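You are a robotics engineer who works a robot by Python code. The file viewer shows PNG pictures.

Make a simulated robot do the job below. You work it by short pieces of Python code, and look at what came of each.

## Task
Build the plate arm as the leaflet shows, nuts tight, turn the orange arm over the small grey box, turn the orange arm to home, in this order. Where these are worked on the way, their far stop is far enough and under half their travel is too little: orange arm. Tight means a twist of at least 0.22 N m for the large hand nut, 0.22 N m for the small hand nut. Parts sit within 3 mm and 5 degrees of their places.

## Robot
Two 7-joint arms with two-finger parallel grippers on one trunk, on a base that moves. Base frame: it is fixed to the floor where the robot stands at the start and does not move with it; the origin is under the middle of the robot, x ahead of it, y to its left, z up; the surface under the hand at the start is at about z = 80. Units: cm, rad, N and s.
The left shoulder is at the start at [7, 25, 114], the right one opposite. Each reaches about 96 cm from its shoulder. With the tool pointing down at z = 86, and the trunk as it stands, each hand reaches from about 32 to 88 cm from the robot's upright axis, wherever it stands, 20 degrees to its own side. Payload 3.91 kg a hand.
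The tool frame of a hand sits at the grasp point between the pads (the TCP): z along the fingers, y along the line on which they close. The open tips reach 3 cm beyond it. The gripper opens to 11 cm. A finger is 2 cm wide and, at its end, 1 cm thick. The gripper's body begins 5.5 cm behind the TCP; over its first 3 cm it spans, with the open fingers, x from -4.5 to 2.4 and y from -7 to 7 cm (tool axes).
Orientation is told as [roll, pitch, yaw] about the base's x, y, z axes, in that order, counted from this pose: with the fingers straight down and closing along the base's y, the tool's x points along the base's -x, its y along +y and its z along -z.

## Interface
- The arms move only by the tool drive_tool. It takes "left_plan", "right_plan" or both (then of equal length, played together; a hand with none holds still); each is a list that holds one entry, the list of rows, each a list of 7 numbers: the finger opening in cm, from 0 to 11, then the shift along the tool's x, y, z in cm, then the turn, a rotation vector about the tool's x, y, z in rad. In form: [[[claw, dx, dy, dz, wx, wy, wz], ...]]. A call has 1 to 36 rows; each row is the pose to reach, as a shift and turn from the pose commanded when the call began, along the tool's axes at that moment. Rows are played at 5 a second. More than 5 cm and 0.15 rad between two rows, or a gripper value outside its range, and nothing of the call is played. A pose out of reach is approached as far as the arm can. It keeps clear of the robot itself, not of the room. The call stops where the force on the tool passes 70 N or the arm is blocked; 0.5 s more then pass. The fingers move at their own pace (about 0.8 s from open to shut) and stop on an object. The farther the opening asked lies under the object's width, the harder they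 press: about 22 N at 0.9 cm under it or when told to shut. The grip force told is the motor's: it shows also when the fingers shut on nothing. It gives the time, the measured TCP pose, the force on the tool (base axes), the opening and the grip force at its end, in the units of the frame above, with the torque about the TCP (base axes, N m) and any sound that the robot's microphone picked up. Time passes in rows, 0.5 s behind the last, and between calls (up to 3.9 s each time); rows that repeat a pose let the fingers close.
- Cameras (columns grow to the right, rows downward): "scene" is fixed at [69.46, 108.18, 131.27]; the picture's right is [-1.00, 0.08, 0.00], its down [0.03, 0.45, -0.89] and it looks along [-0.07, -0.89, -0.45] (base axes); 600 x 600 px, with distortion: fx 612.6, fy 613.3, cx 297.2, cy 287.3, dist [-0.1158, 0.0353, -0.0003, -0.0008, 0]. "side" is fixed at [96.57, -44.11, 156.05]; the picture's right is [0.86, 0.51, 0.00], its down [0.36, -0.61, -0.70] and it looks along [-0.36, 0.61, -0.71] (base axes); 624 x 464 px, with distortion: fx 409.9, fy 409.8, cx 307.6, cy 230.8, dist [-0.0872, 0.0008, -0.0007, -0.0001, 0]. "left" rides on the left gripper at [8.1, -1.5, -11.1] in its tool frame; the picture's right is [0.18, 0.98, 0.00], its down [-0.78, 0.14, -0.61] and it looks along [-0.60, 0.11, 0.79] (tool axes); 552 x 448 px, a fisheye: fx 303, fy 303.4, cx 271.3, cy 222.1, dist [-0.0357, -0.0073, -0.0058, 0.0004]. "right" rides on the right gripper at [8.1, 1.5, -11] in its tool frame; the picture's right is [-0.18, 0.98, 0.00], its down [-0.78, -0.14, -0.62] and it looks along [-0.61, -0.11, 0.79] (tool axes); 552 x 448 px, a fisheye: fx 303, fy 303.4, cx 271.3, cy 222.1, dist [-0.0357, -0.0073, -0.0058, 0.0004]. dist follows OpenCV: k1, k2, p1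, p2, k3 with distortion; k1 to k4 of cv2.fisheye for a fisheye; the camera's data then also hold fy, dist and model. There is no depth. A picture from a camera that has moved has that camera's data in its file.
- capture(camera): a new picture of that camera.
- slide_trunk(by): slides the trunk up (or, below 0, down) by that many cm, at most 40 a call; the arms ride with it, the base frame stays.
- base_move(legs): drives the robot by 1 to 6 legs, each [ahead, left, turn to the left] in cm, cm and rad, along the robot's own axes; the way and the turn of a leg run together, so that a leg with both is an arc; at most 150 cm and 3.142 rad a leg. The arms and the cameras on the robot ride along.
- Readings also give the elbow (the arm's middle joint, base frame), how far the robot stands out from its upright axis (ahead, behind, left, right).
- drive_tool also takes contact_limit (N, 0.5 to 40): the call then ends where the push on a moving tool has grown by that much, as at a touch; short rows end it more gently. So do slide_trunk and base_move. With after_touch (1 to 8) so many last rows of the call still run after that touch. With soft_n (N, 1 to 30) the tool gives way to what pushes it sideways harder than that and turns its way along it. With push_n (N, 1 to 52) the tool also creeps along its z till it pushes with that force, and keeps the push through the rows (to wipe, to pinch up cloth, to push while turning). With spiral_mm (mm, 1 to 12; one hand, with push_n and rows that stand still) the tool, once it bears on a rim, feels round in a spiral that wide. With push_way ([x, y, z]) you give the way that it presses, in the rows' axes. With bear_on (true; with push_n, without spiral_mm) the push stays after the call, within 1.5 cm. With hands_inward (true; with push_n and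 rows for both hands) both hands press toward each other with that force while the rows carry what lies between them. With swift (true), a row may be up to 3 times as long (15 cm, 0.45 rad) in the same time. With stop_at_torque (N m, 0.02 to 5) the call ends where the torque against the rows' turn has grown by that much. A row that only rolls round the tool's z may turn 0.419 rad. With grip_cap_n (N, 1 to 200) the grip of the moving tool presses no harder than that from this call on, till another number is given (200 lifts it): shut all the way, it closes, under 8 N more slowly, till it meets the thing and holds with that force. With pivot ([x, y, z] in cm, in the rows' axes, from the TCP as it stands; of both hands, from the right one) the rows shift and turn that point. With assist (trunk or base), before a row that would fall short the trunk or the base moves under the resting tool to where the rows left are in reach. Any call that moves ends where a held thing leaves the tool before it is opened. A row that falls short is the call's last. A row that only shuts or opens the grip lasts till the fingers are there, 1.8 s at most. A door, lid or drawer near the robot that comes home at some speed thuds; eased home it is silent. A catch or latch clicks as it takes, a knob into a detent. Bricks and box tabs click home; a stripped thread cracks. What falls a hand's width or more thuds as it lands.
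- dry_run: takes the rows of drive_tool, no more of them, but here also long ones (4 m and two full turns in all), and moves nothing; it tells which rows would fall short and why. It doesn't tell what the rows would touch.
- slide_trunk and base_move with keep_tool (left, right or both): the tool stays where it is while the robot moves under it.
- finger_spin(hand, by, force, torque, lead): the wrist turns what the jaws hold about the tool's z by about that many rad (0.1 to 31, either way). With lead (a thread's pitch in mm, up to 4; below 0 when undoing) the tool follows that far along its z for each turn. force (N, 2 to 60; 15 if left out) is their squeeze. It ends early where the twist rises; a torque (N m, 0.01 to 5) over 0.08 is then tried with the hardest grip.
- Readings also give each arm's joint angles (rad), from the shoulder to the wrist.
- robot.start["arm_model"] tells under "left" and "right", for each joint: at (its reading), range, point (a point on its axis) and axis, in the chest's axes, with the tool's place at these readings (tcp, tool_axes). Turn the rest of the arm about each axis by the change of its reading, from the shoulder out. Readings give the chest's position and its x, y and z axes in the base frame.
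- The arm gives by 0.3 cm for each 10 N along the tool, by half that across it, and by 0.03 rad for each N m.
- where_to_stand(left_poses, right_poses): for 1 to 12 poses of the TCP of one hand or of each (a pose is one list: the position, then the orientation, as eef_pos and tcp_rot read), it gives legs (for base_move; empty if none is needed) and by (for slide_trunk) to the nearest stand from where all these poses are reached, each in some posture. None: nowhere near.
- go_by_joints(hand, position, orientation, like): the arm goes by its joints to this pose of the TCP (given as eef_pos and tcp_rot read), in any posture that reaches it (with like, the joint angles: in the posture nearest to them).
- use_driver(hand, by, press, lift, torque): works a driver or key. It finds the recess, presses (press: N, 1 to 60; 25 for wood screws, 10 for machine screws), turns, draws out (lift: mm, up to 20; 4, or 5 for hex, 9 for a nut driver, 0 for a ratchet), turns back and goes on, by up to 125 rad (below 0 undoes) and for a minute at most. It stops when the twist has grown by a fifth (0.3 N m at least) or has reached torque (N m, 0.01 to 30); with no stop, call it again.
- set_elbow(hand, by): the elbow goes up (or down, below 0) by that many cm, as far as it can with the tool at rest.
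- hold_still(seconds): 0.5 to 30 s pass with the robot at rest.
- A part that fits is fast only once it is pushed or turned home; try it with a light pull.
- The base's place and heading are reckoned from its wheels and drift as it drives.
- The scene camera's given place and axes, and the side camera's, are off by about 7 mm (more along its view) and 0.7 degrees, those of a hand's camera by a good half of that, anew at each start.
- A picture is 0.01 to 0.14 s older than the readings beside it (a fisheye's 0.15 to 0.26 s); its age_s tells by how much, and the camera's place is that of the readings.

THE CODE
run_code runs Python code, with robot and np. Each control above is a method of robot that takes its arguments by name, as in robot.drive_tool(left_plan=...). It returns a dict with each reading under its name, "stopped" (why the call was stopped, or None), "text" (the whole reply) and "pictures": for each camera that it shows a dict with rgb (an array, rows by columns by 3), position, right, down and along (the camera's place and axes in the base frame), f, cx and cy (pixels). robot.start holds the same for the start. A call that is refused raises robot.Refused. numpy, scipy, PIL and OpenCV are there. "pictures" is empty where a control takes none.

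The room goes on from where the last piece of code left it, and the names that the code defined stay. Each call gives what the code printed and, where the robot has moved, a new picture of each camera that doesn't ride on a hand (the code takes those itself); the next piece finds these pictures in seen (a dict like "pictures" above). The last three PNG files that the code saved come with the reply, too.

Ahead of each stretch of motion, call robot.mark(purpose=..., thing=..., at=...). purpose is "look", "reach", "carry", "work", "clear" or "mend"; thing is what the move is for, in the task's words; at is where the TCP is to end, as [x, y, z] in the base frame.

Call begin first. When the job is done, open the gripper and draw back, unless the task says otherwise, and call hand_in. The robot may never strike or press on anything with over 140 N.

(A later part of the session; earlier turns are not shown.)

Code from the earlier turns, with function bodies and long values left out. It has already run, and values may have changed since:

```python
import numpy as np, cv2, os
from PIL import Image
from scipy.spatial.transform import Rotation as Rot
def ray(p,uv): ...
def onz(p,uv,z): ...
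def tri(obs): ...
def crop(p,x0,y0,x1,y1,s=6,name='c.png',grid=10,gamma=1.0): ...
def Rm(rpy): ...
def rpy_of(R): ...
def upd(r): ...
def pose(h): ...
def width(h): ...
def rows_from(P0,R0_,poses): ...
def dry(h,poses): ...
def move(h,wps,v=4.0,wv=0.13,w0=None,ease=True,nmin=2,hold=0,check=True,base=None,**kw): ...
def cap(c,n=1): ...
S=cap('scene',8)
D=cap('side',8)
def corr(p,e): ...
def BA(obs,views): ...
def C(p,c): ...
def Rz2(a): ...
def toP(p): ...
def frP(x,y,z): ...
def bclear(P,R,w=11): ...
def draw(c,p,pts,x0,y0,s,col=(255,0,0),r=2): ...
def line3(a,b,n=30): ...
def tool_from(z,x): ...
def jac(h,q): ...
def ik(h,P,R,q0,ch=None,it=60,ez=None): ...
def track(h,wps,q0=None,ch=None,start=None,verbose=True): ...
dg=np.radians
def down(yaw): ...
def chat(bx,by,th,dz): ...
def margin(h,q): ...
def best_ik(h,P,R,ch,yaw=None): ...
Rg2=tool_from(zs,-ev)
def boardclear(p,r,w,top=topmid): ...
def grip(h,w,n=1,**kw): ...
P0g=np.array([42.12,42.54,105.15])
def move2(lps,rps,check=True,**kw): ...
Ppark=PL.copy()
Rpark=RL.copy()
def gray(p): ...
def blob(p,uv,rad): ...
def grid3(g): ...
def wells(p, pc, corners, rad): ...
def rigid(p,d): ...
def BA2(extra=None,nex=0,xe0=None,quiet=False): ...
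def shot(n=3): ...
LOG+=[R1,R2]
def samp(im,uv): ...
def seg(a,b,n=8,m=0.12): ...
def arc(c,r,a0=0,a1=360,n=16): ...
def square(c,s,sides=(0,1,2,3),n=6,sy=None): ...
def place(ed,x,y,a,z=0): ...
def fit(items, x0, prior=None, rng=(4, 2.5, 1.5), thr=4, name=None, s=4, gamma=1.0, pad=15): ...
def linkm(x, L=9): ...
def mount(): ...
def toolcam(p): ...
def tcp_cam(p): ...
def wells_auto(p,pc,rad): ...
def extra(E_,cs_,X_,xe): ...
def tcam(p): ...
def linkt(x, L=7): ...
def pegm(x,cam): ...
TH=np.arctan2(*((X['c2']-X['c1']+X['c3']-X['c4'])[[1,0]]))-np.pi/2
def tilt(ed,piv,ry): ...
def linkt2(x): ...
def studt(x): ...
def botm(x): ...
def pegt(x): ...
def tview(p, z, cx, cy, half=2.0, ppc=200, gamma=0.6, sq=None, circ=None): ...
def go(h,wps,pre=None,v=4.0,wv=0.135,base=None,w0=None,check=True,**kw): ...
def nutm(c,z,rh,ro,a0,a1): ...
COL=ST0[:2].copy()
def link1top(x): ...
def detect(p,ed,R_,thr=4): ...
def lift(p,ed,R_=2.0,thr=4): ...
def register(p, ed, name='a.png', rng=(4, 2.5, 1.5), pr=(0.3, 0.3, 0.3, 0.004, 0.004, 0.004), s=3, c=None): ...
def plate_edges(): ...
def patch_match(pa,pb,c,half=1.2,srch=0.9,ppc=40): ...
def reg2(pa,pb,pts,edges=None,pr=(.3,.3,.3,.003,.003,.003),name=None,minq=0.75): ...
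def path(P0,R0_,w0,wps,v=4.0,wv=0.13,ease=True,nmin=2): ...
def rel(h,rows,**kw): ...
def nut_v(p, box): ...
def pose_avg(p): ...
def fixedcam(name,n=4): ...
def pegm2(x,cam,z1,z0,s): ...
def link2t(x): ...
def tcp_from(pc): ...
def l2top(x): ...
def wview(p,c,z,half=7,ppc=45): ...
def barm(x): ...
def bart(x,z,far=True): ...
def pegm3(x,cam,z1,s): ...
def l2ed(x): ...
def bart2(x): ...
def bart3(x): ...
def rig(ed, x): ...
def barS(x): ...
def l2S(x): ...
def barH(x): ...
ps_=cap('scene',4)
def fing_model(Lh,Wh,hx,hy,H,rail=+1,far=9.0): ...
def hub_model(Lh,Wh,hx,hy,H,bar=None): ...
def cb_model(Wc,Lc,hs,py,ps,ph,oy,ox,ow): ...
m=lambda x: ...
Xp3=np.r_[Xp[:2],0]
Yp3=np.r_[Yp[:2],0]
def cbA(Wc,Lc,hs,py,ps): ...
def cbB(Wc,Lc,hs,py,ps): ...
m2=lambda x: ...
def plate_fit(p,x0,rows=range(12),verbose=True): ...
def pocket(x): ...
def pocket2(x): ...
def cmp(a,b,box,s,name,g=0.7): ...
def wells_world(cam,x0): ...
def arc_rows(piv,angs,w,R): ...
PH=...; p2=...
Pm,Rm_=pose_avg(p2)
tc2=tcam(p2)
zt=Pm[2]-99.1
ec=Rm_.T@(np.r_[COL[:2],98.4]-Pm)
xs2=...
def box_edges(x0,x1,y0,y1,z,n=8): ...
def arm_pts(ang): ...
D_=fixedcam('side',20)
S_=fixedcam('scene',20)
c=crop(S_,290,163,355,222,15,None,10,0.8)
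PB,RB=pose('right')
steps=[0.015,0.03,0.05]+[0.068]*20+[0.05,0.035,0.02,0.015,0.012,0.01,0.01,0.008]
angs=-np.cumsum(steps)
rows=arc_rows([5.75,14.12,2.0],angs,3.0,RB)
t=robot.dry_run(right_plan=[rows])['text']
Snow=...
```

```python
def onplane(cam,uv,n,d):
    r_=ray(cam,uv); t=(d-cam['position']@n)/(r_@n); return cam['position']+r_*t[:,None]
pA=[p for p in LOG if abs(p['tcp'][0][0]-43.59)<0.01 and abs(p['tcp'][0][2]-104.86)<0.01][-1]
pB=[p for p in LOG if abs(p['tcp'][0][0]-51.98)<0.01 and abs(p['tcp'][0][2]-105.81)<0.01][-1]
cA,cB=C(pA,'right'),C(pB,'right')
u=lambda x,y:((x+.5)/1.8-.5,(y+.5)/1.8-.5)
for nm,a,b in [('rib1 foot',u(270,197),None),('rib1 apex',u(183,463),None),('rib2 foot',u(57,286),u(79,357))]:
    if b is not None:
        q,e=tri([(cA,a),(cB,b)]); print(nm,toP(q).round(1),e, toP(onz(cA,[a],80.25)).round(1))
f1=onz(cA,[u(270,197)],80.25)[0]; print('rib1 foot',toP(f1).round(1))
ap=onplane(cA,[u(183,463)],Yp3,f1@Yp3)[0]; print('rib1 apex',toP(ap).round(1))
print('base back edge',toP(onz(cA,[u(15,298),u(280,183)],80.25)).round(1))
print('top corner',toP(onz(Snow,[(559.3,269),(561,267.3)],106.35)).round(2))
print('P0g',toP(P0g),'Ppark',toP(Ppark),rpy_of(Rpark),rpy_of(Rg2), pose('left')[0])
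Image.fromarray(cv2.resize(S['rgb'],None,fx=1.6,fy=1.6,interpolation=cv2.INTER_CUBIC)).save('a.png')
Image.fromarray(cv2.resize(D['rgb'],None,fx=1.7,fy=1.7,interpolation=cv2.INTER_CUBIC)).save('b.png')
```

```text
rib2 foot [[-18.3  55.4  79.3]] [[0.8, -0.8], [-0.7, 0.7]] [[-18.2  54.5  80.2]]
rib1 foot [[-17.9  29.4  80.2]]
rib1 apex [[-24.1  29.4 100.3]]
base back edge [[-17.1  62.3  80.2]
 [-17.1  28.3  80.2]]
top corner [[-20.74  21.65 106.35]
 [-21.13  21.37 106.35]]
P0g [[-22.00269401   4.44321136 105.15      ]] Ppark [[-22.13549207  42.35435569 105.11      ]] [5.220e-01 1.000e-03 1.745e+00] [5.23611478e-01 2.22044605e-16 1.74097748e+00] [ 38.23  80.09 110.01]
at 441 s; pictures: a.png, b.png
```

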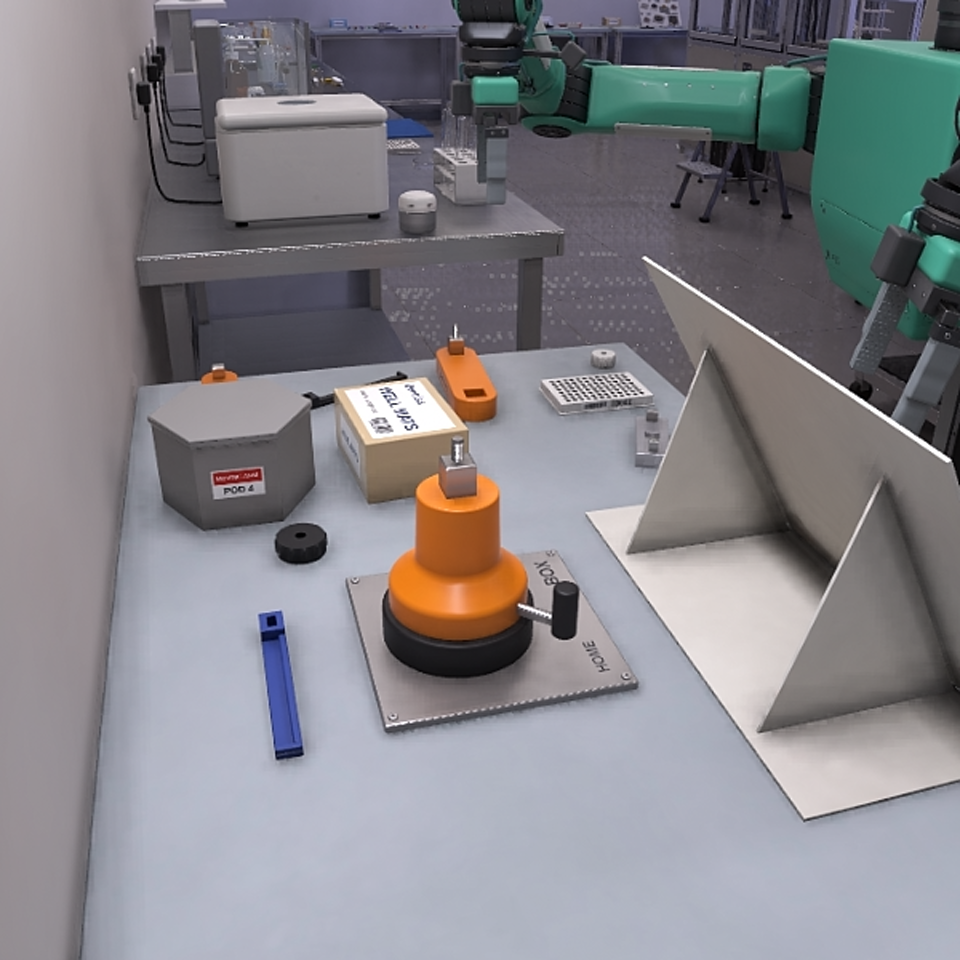

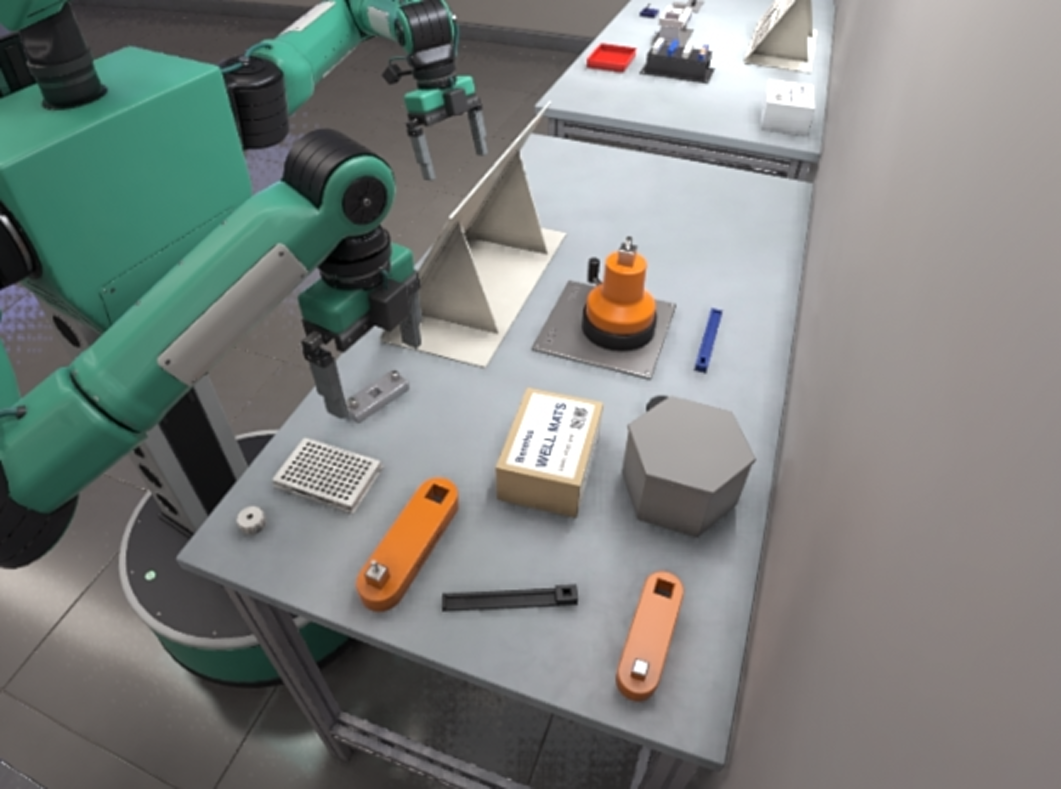

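```python
P,R=pose('right'); PL,RL=pose('left')
rest=np.array([56,8,110.])
rps=[(P,R,6.4),(P,R,6.6)]+path(P,R,6.6,[(P+[0,0,4],R,6.6),(P+[0,-2,8],R,6.6),((57,32,110),down(-165),7),(rest,down(-155),8)],v=4.0)
lps=path(PL,RL,4,[(Ppark,Rpark,3.0)],v=1.2)
lps=[(PL,RL,4)]*(len(rps)-len(lps))+lps
robot.mark(purpose='clear',thing='orange arm',at=[float(v) for v in rest])
r=move2(lps,rps)
pl=cap('left',4); Image.fromarray(cv2.resize(pl['rgb'],None,fx=1.8,fy=1.8,interpolation=cv2.INTER_CUBIC)).save('c.png')
Snow=fixedcam('scene',10); crop(Snow,255,235,585,400,3,'b.png',10,0.8)
b=wells_world(Snow,[43.6,52.35,102.6,dg(9.4),0,0]); print(b[0],b[1].round(3),toP(b[1][:3]),np.degrees(b[1][3:]).round(2))
```

```text
t 446.9 stopped None
  eef_pos [35.63, 79.98, 105.06];  tcp_rot [0.528, -0.004, 1.744];  wrist_force [0.4, 0.0, 1.2];  wrist_torque [-0.02, -0.02, 0.03];  width 3.09;  gripper_force 0.2;  joint angles [1.682, 0.838, -1.885, 1.501, 1.824, -1.845, 1.895];  elbow [8.95, 84.82, 129.89];
t 446.9 stopped None
  eef_pos [56.06, 8.05, 109.97];  tcp_rot [0.004, 0.007, -2.707];  wrist_force [-0.6, 0.2, 0.2];  wrist_torque [-0.01, -0.02, 0.0];  width 7.98;  gripper_force 0.1;  joint angles [1.421, 1.412, -1.351, 2.321, -1.552, 1.635, 0.969];  elbow [47.51, -28.01, 126.56];
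74.705420684979 [ 4.37150e+01  5.23700e+01  1.02605e+02  1.63000e-01 -3.00000e-03
 -1.00000e-03] [[-18.77930102  13.86591483 102.60465371]] [ 9.35 -0.17 -0.08]
at 447 s; pictures: scene, side, c.png, b.png
```

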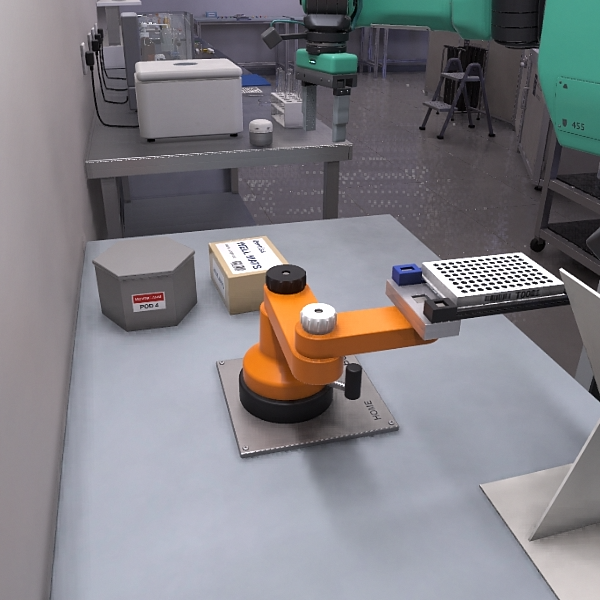

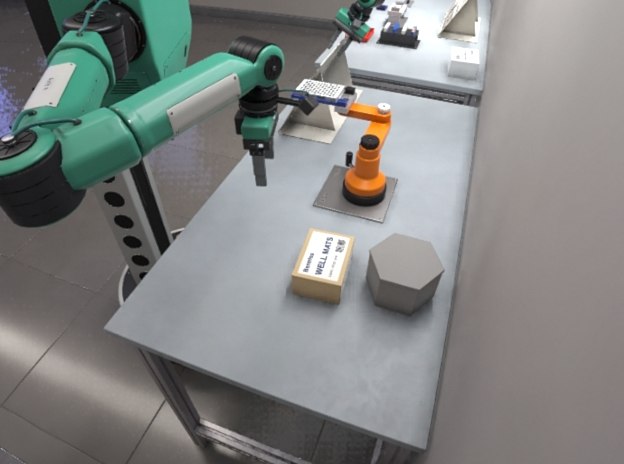

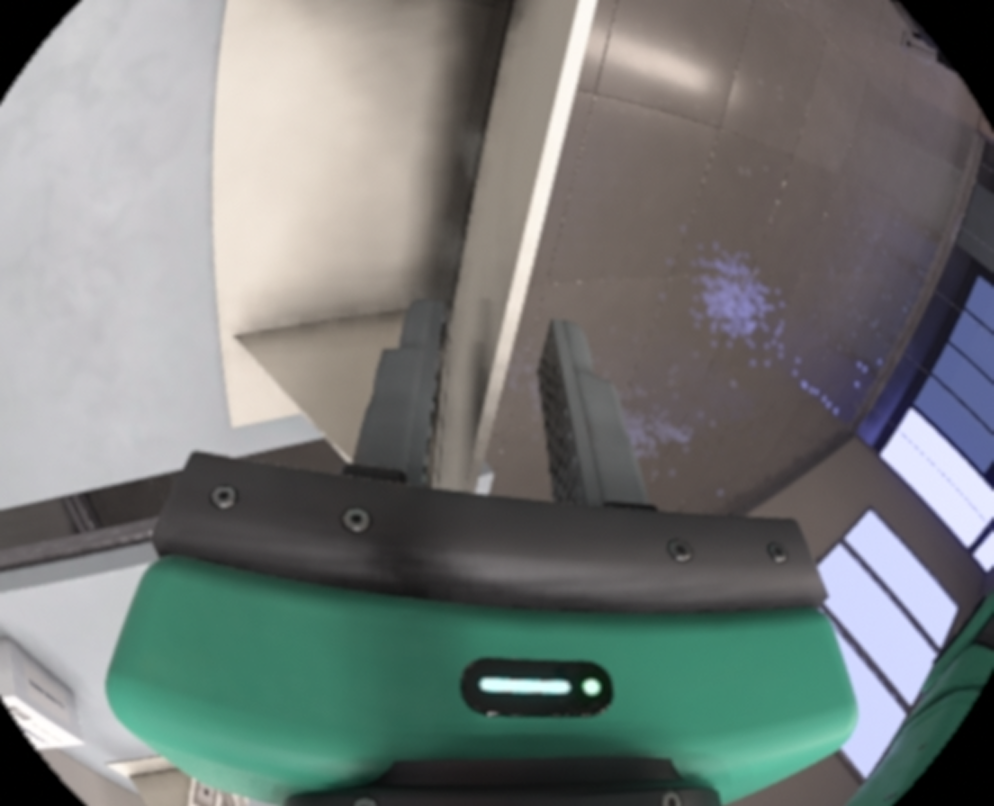

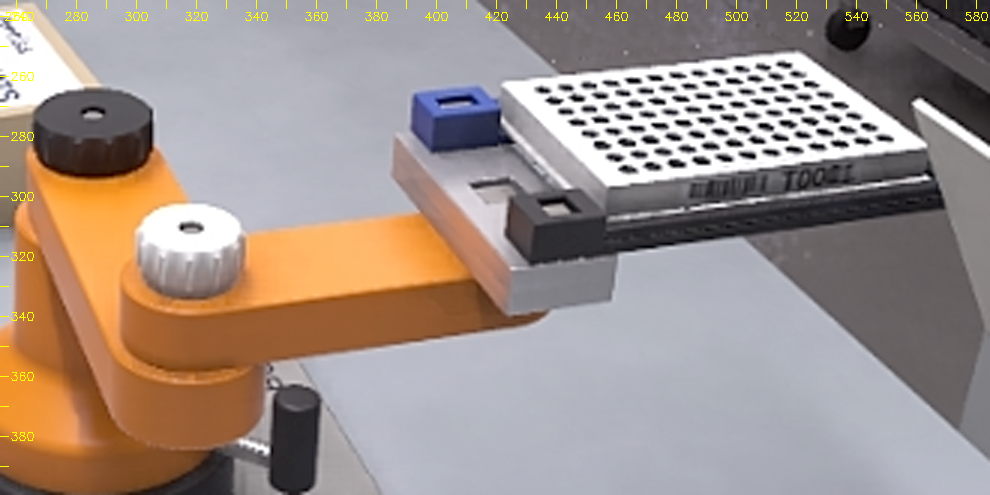

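```python
PL,RL=pose('left')
fin=frP(-22.0-3.6,4.44,105.1)
wps=[(PL+[0,0,1.5]-0.5*Xp3,RL,0),(frP(-27.0,41.5,107.1),RL,0)]
t=dry('left',wps+[(frP(-27.0,8,107.1),RL,0),(fin+[0,0,1.0],RL,0),(fin,RL,0),(fin-6*RL[:,2],RL,3)]); print(t)
if 'every row is in reach' in t:
    robot.mark(purpose='carry',thing='leaflet stand',at=[float(v) for v in fin])
    r=grip('left',0)
    r=move('left',wps,v=1.2,w0=0)
    pl=cap('left',4); Image.fromarray(cv2.resize(pl['rgb'],None,fx=1.8,fy=1.8,interpolation=cv2.INTER_CUBIC)).save('c.png')
    S_=fixedcam('scene',6); crop(S_,440,225,600,600,3,'b.png',10,0.9)
```

```text
every row is in reach
t 447.7 stopped None
  eef_pos [35.57, 80.03, 105.01];  tcp_rot [0.52, 0.003, 1.745];  wrist_force [0.6, 0.2, -0.7];  wrist_torque [-0.04, -0.09, 0.0];  width 0.27;  gripper_force 22.3;  joint angles [1.681, 0.843, -1.883, 1.506, 1.824, -1.838, 1.894];  elbow [8.59, 84.7, 129.7];
t 449.8 stopped None
  eef_pos [31.08, 78.3, 107.06];  tcp_rot [0.528, -0.009, 1.745];  wrist_force [0.2, 0.6, -2.7];  wrist_torque [-0.02, -0.16, 0.01];  width 0.27;  gripper_force 21.8;  joint angles [1.738, 0.946, -1.892, 1.689, 1.843, -1.866, 1.981];  elbow [4.43, 85.63, 130.84];
at 450 s; pictures: scene, side, c.png, b.png
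```

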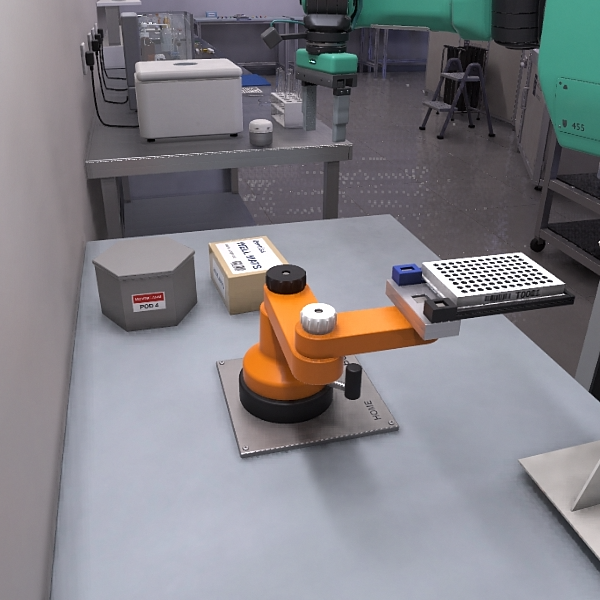

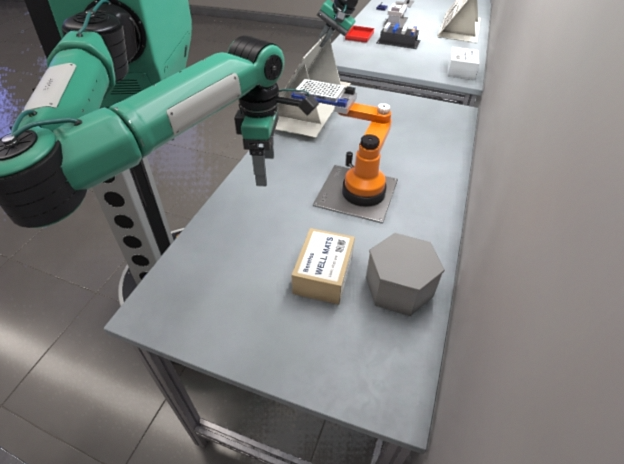

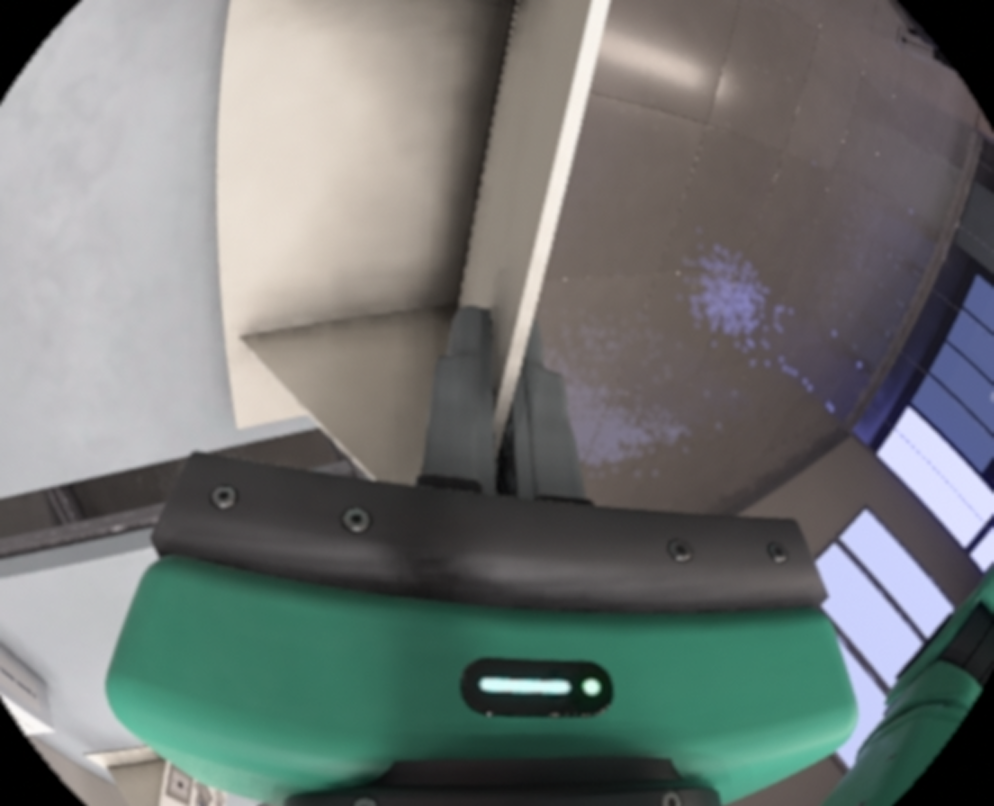

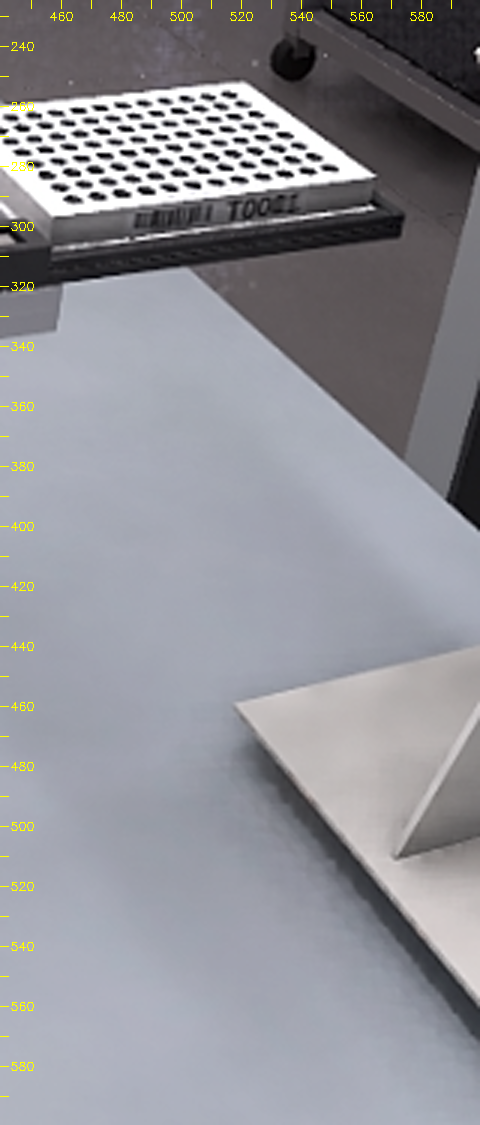

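```python
bc=toP(onz(S_,[(517.5,459.3)],82.2))[0]; tcn=toP(onz(S_,[(598.5,242.5)],108.25))[0]; tip=toP(onz(S_,[(574.5,296.5)],101.85))[0]
print('base corner',bc.round(1),'top corner',tcn.round(1),'black tip',tip.round(1))
if bc[0]<-21 and tcn[0]<-24.8:
    PL,RL=pose('left')
    r=move('left',[(frP(-27.0,22,107.1),Rpark,0),(frP(-27.0,7.5,107.1),Rpark,0),(frP(-26.2,4.8,106.6),Rpark,0),(fin+[0,0,0.8],Rpark,0)],v=1.7,w0=0)
    pl=cap('left',4); Image.fromarray(cv2.resize(pl['rgb'],None,fx=1.8,fy=1.8,interpolation=cv2.INTER_CUBIC)).save('c.png')
    S_=fixedcam('scene',6); crop(S_,380,130,600,400,4,'b.png',10,0.9)
```

```text
base corner [-21.7  20.8  82.2] top corner [-25.3  20.9 108.2] black tip [-25.1  19.6 101.8]
t 455.4 stopped None
  eef_pos [38.67, 41.69, 105.94];  tcp_rot [0.528, 0.005, 1.745];  wrist_force [0.5, -1.3, -2.1];  wrist_torque [0.02, -0.16, -0.01];  width 0.27;  gripper_force 21.8;  joint angles [1.637, 0.295, -1.772, 1.822, 2.073, -1.581, 2.723];  elbow [27.16, 73.06, 129.54];
at 455 s; pictures: scene, side, c.png, b.png
```

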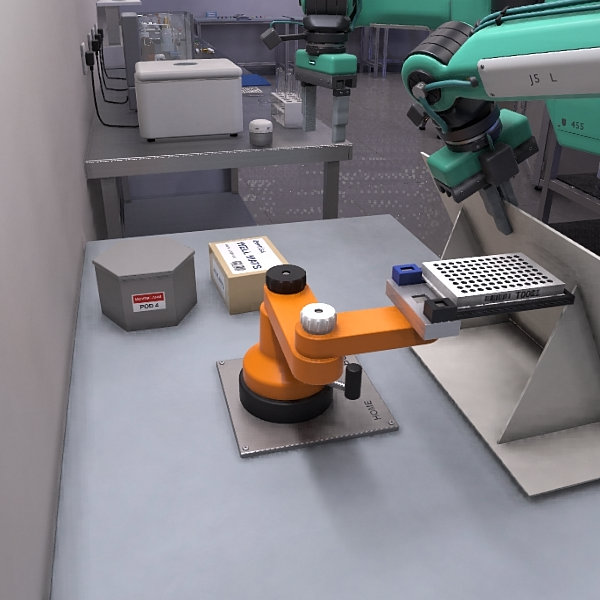

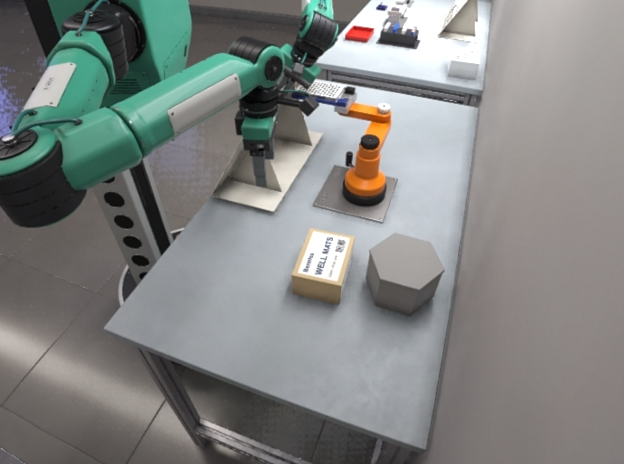

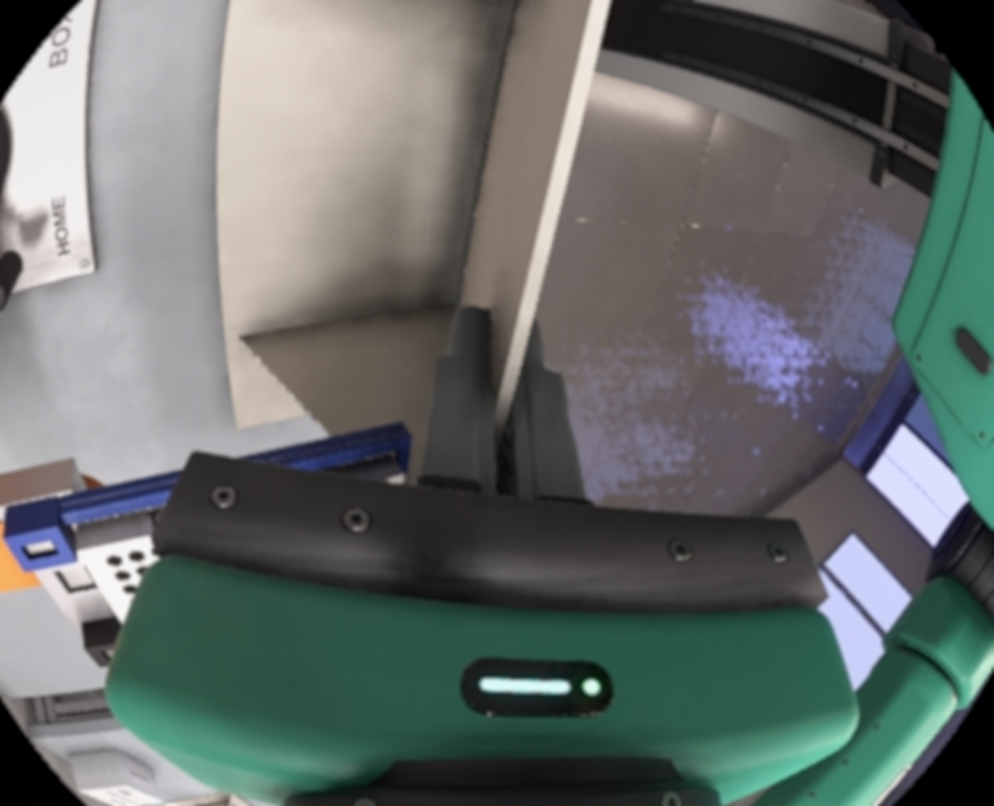

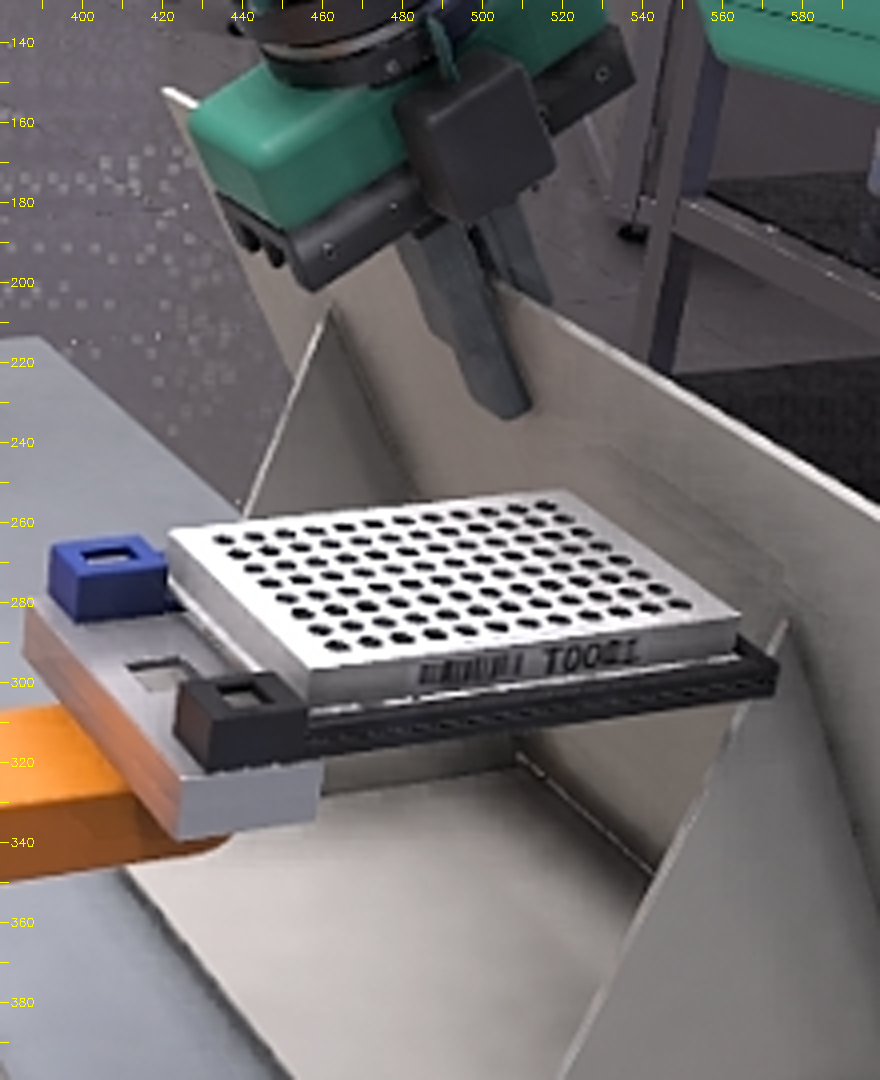

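```python
PL,RL=pose('left')
rows=rows_from(PL,RL,[(PL+[0,0,-dz],RL,0) for dz in (0.25,0.5,0.7,0.85,0.97,1.07,1.15)])
r=rel('left',rows,contact_limit=4); print(r.get('heard'))
S_=fixedcam('scene',8); D_=fixedcam('side',8)
S0=dict(S_); S0['rgb']=S['rgb']; D0=dict(D_); D0['rgb']=D['rgb']
c1=crop(S0,455,425,560,525,5,None,10,1); c2=crop(S_,455,425,560,525,5,None,10,1)
Image.fromarray(np.concatenate([c1,c2],1)).save('a.png')
c1=crop(D0,205,120,345,225,4,None,10,1); c2=crop(D_,205,120,345,225,4,None,10,1)
Image.fromarray(np.concatenate([c1,c2],1)).save('b.png')
```

```text
t 456.9 stopped None
  eef_pos [38.83, 41.8, 104.96];  tcp_rot [0.526, 0.005, 1.745];  wrist_force [2.2, 0.2, -0.2];  wrist_torque [0.0, -0.07, 0.0];  width 0.27;  gripper_force 21.2;  joint angles [1.623, 0.295, -1.782, 1.822, 2.056, -1.571, 2.719];  elbow [26.99, 73.59, 128.97];
None
at 457 s; pictures: scene, side, a.png, b.png
```

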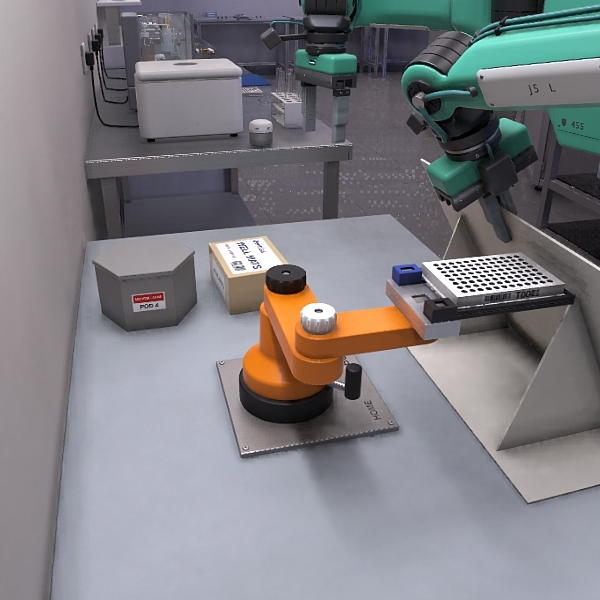

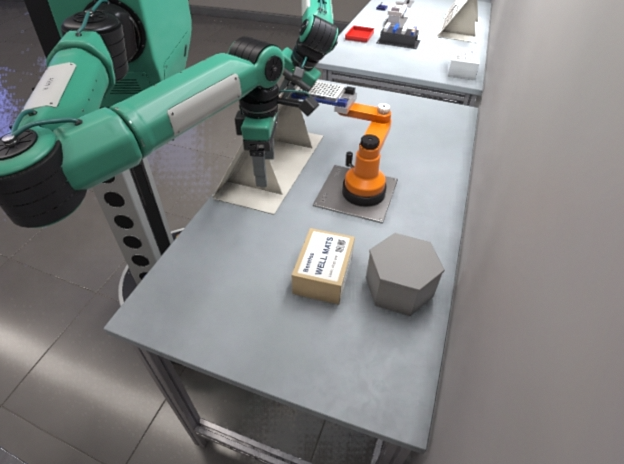

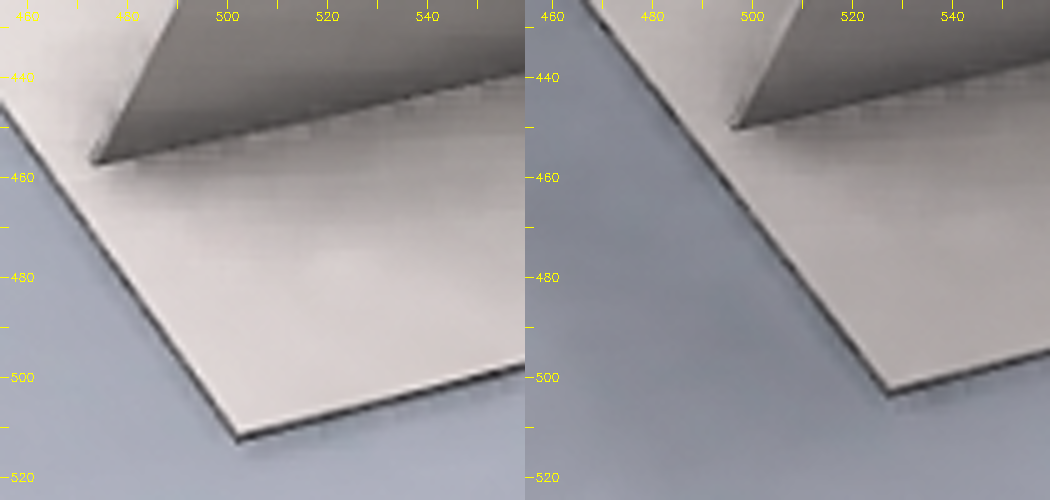

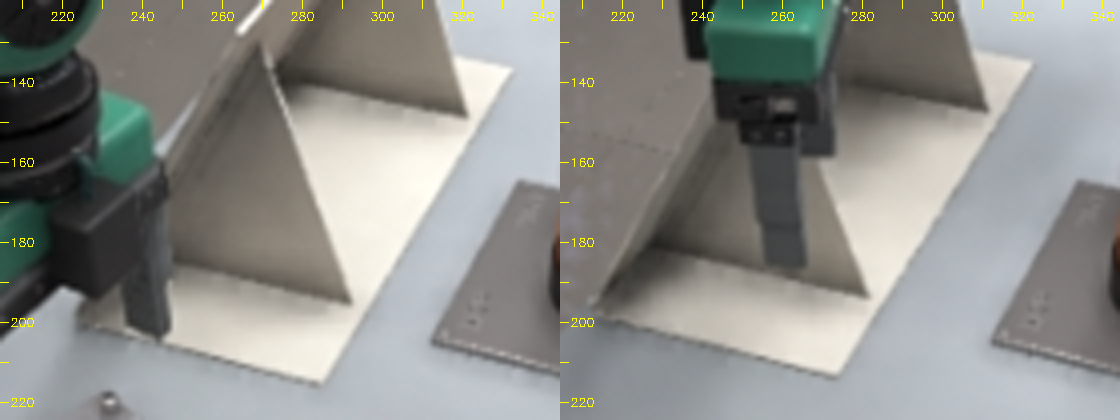

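```python
a0=toP(onz(S0,[(502.2,511.6),(473,457)],80.2)); a1=toP(onz(S_,[(527.4,502.6),(496,450.2)],80.2))
b0=toP(onz(D0,[(284.5,215),(332.8,137),(292.5,195)],80.2)); b1=toP(onz(D_,[(273.8,213.3),(322.8,135),(282,193.5)],80.2))
print((a1-a0).round(2),(b1-b0).round(2))
dm=max(np.linalg.norm(a1-a0,axis=1).max(),np.linalg.norm(b1-b0,axis=1).max()); print(dm)
if dm<4.4:
    PL,RL=pose('left')
    endL=frP(-26,26,120)
    wps=[(PL-5.5*RL[:,2],RL,3.0),(PL-7*RL[:,2]+[0,0,4]+3*Yp3,RL,4.5),(endL,Rm((0.25,0,1.745)),7)]
    robot.mark(purpose='clear',thing='leaflet stand',at=[float(v) for v in endL])
    r=go('left',wps,pre=[2.6,2.6],v=3.0)
    Snow=fixedcam('scene',12); crop(Snow,215,150,600,470,3,'b.png',10,0.9)
    b=wells_world(Snow,[43.6,52.35,102.6,dg(9.4),0,0]); print(b[0],b[1].round(3),toP(b[1][:3]),np.degrees(b[1][3:]).round(2))
    D_=fixedcam('side',12); crop(D_,200,40,460,320,4,'a.png',10,0.9)
    pl=cap('left',4); Image.fromarray(cv2.resize(pl['rgb'],None,fx=1.8,fy=1.8,interpolation=cv2.INTER_CUBIC)).save('c.png')
```

```text
[[-3.33 -0.34  0.  ]
 [-3.26 -0.29  0.  ]] [[-2.99 -0.39  0.  ]
 [-3.58 -0.01  0.  ]
 [-3.07 -0.43  0.  ]]
3.5774177256026736
t 460.9 stopped None
  eef_pos [34.28, 63.13, 120.09];  tcp_rot [0.249, 0.001, 1.743];  wrist_force [0.7, -0.2, 0.0];  wrist_torque [-0.02, -0.01, 0.02];  width 6.98;  gripper_force 0.1;  joint angles [1.908, 0.84, -1.682, 1.972, 2.012, -1.782, 2.395];  elbow [7.35, 83.97, 136.44];
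74.54715406843172 [ 4.37160e+01  5.23690e+01  1.02605e+02  1.63000e-01 -3.00000e-03
 -1.00000e-03] [[-18.77792984  13.86467558 102.60480428]] [ 9.32 -0.16 -0.06]
at 461 s; pictures: scene, side, b.png, a.png, c.png
```

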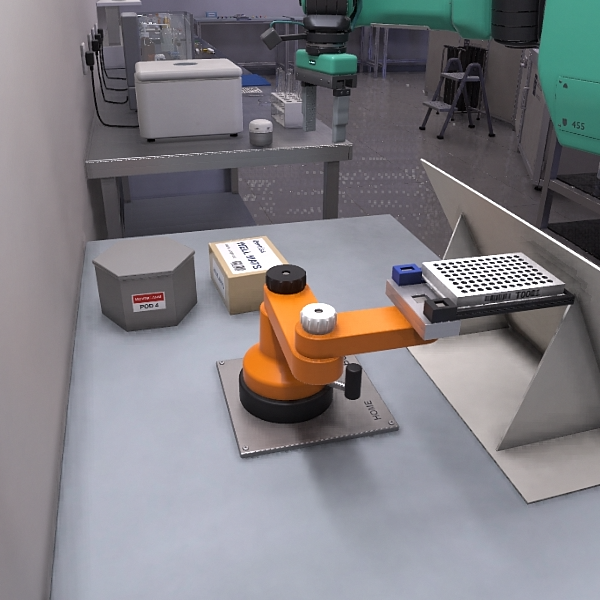

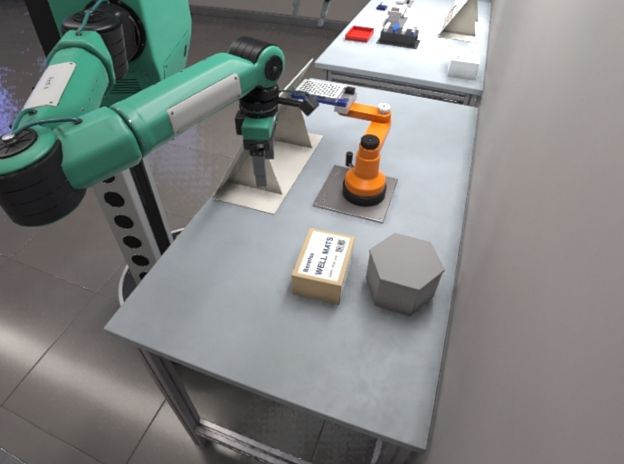

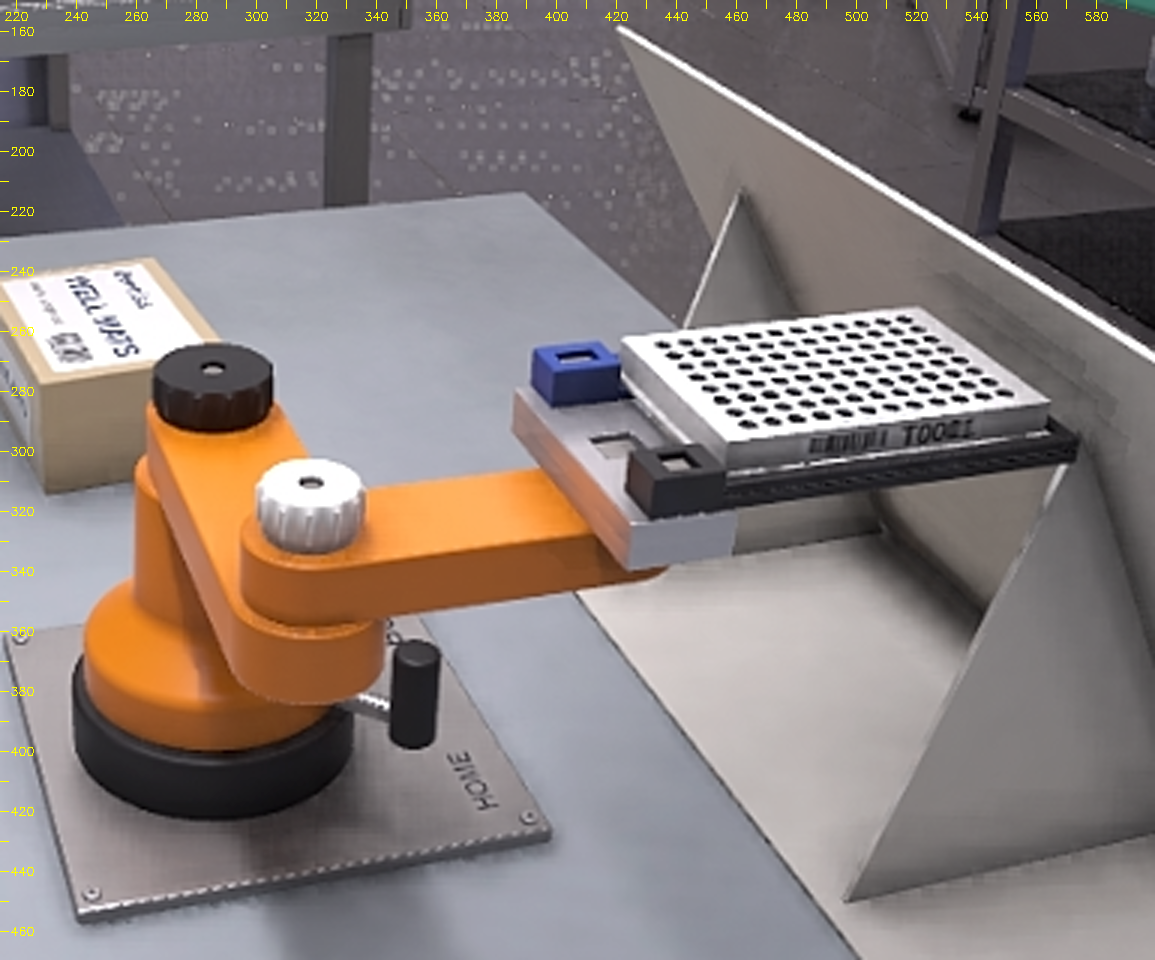

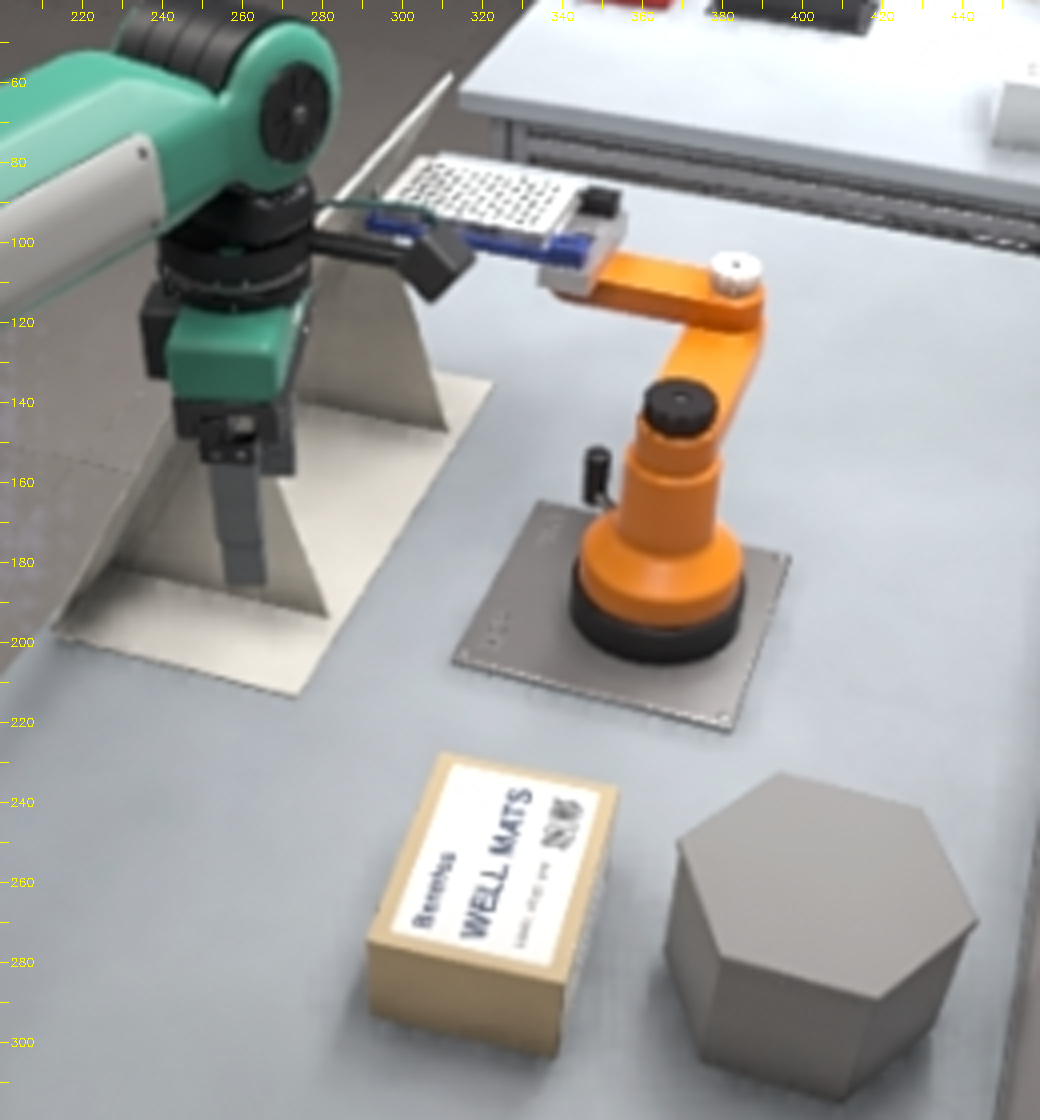

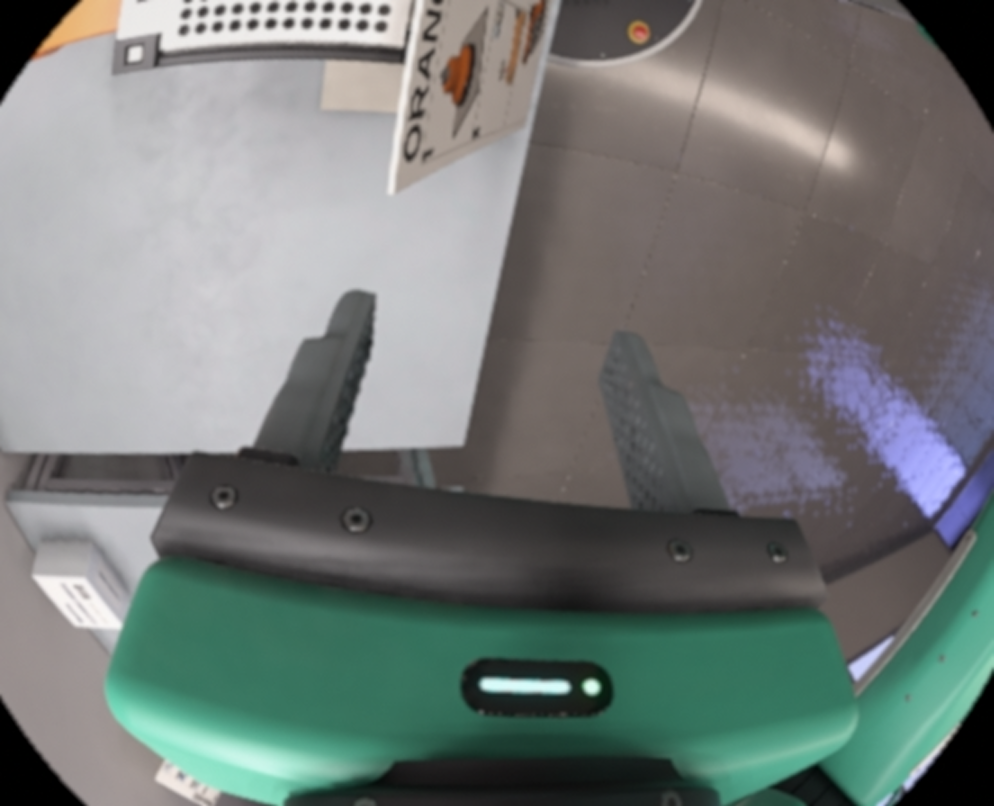

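```python
c1=crop(ps_,255,255,375,405,5,None,10,0.55); c2=crop(Snow,255,255,375,405,5,None,10,0.55)
Image.fromarray(np.concatenate([c1,c2],1)).save('a.png')
def shift(a,b,box):
    x0,y0,x1,y1=box; g=lambda p: p['rgb'][y0:y1,x0:x1].astype(np.float32).mean(2)
    A,B=g(a),g(b); M=np.eye(2,3,dtype=np.float32)
    _,M=cv2.findTransformECC(A,B,M,cv2.MOTION_TRANSLATION,(3,100,1e-6),None,3); return M[:,2].round(2)
print('handle vs start',shift(S,Snow,(347,366,368,404)))
print('hex box',shift(S,Snow,(120,280,180,325)),'carton',shift(S,Snow,(215,240,262,280)))
print('large nut',shift(ps_,Snow,(262,260,310,296)),'small nut',shift(ps_,Snow,(297,300,341,337)))
print(width('left'),width('right'))
```

```text
handle vs start [-0.    0.08]
hex box [0.   0.01] carton [-0.01 -0.01]
large nut [-0.06 -0.01] small nut [-0.64  0.12]
6.98 7.98
at 461 s; pictures: a.png
```

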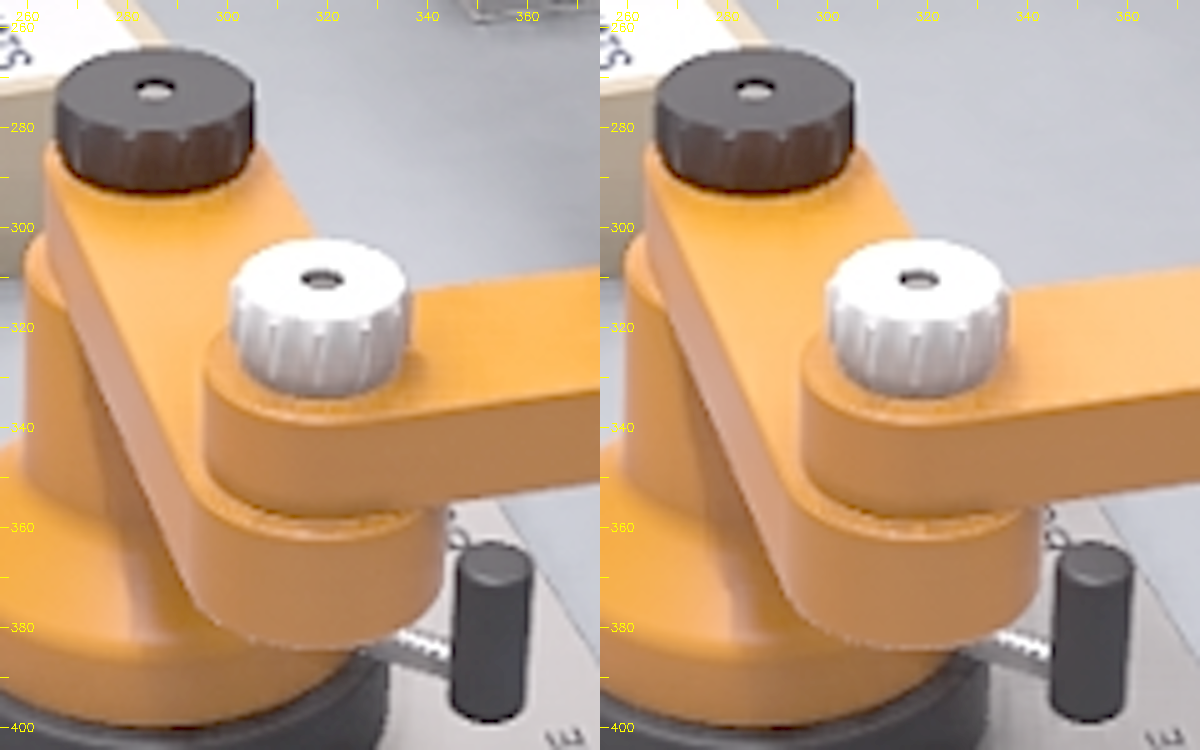

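Request:
hand_in()

```text
Handed in.
```

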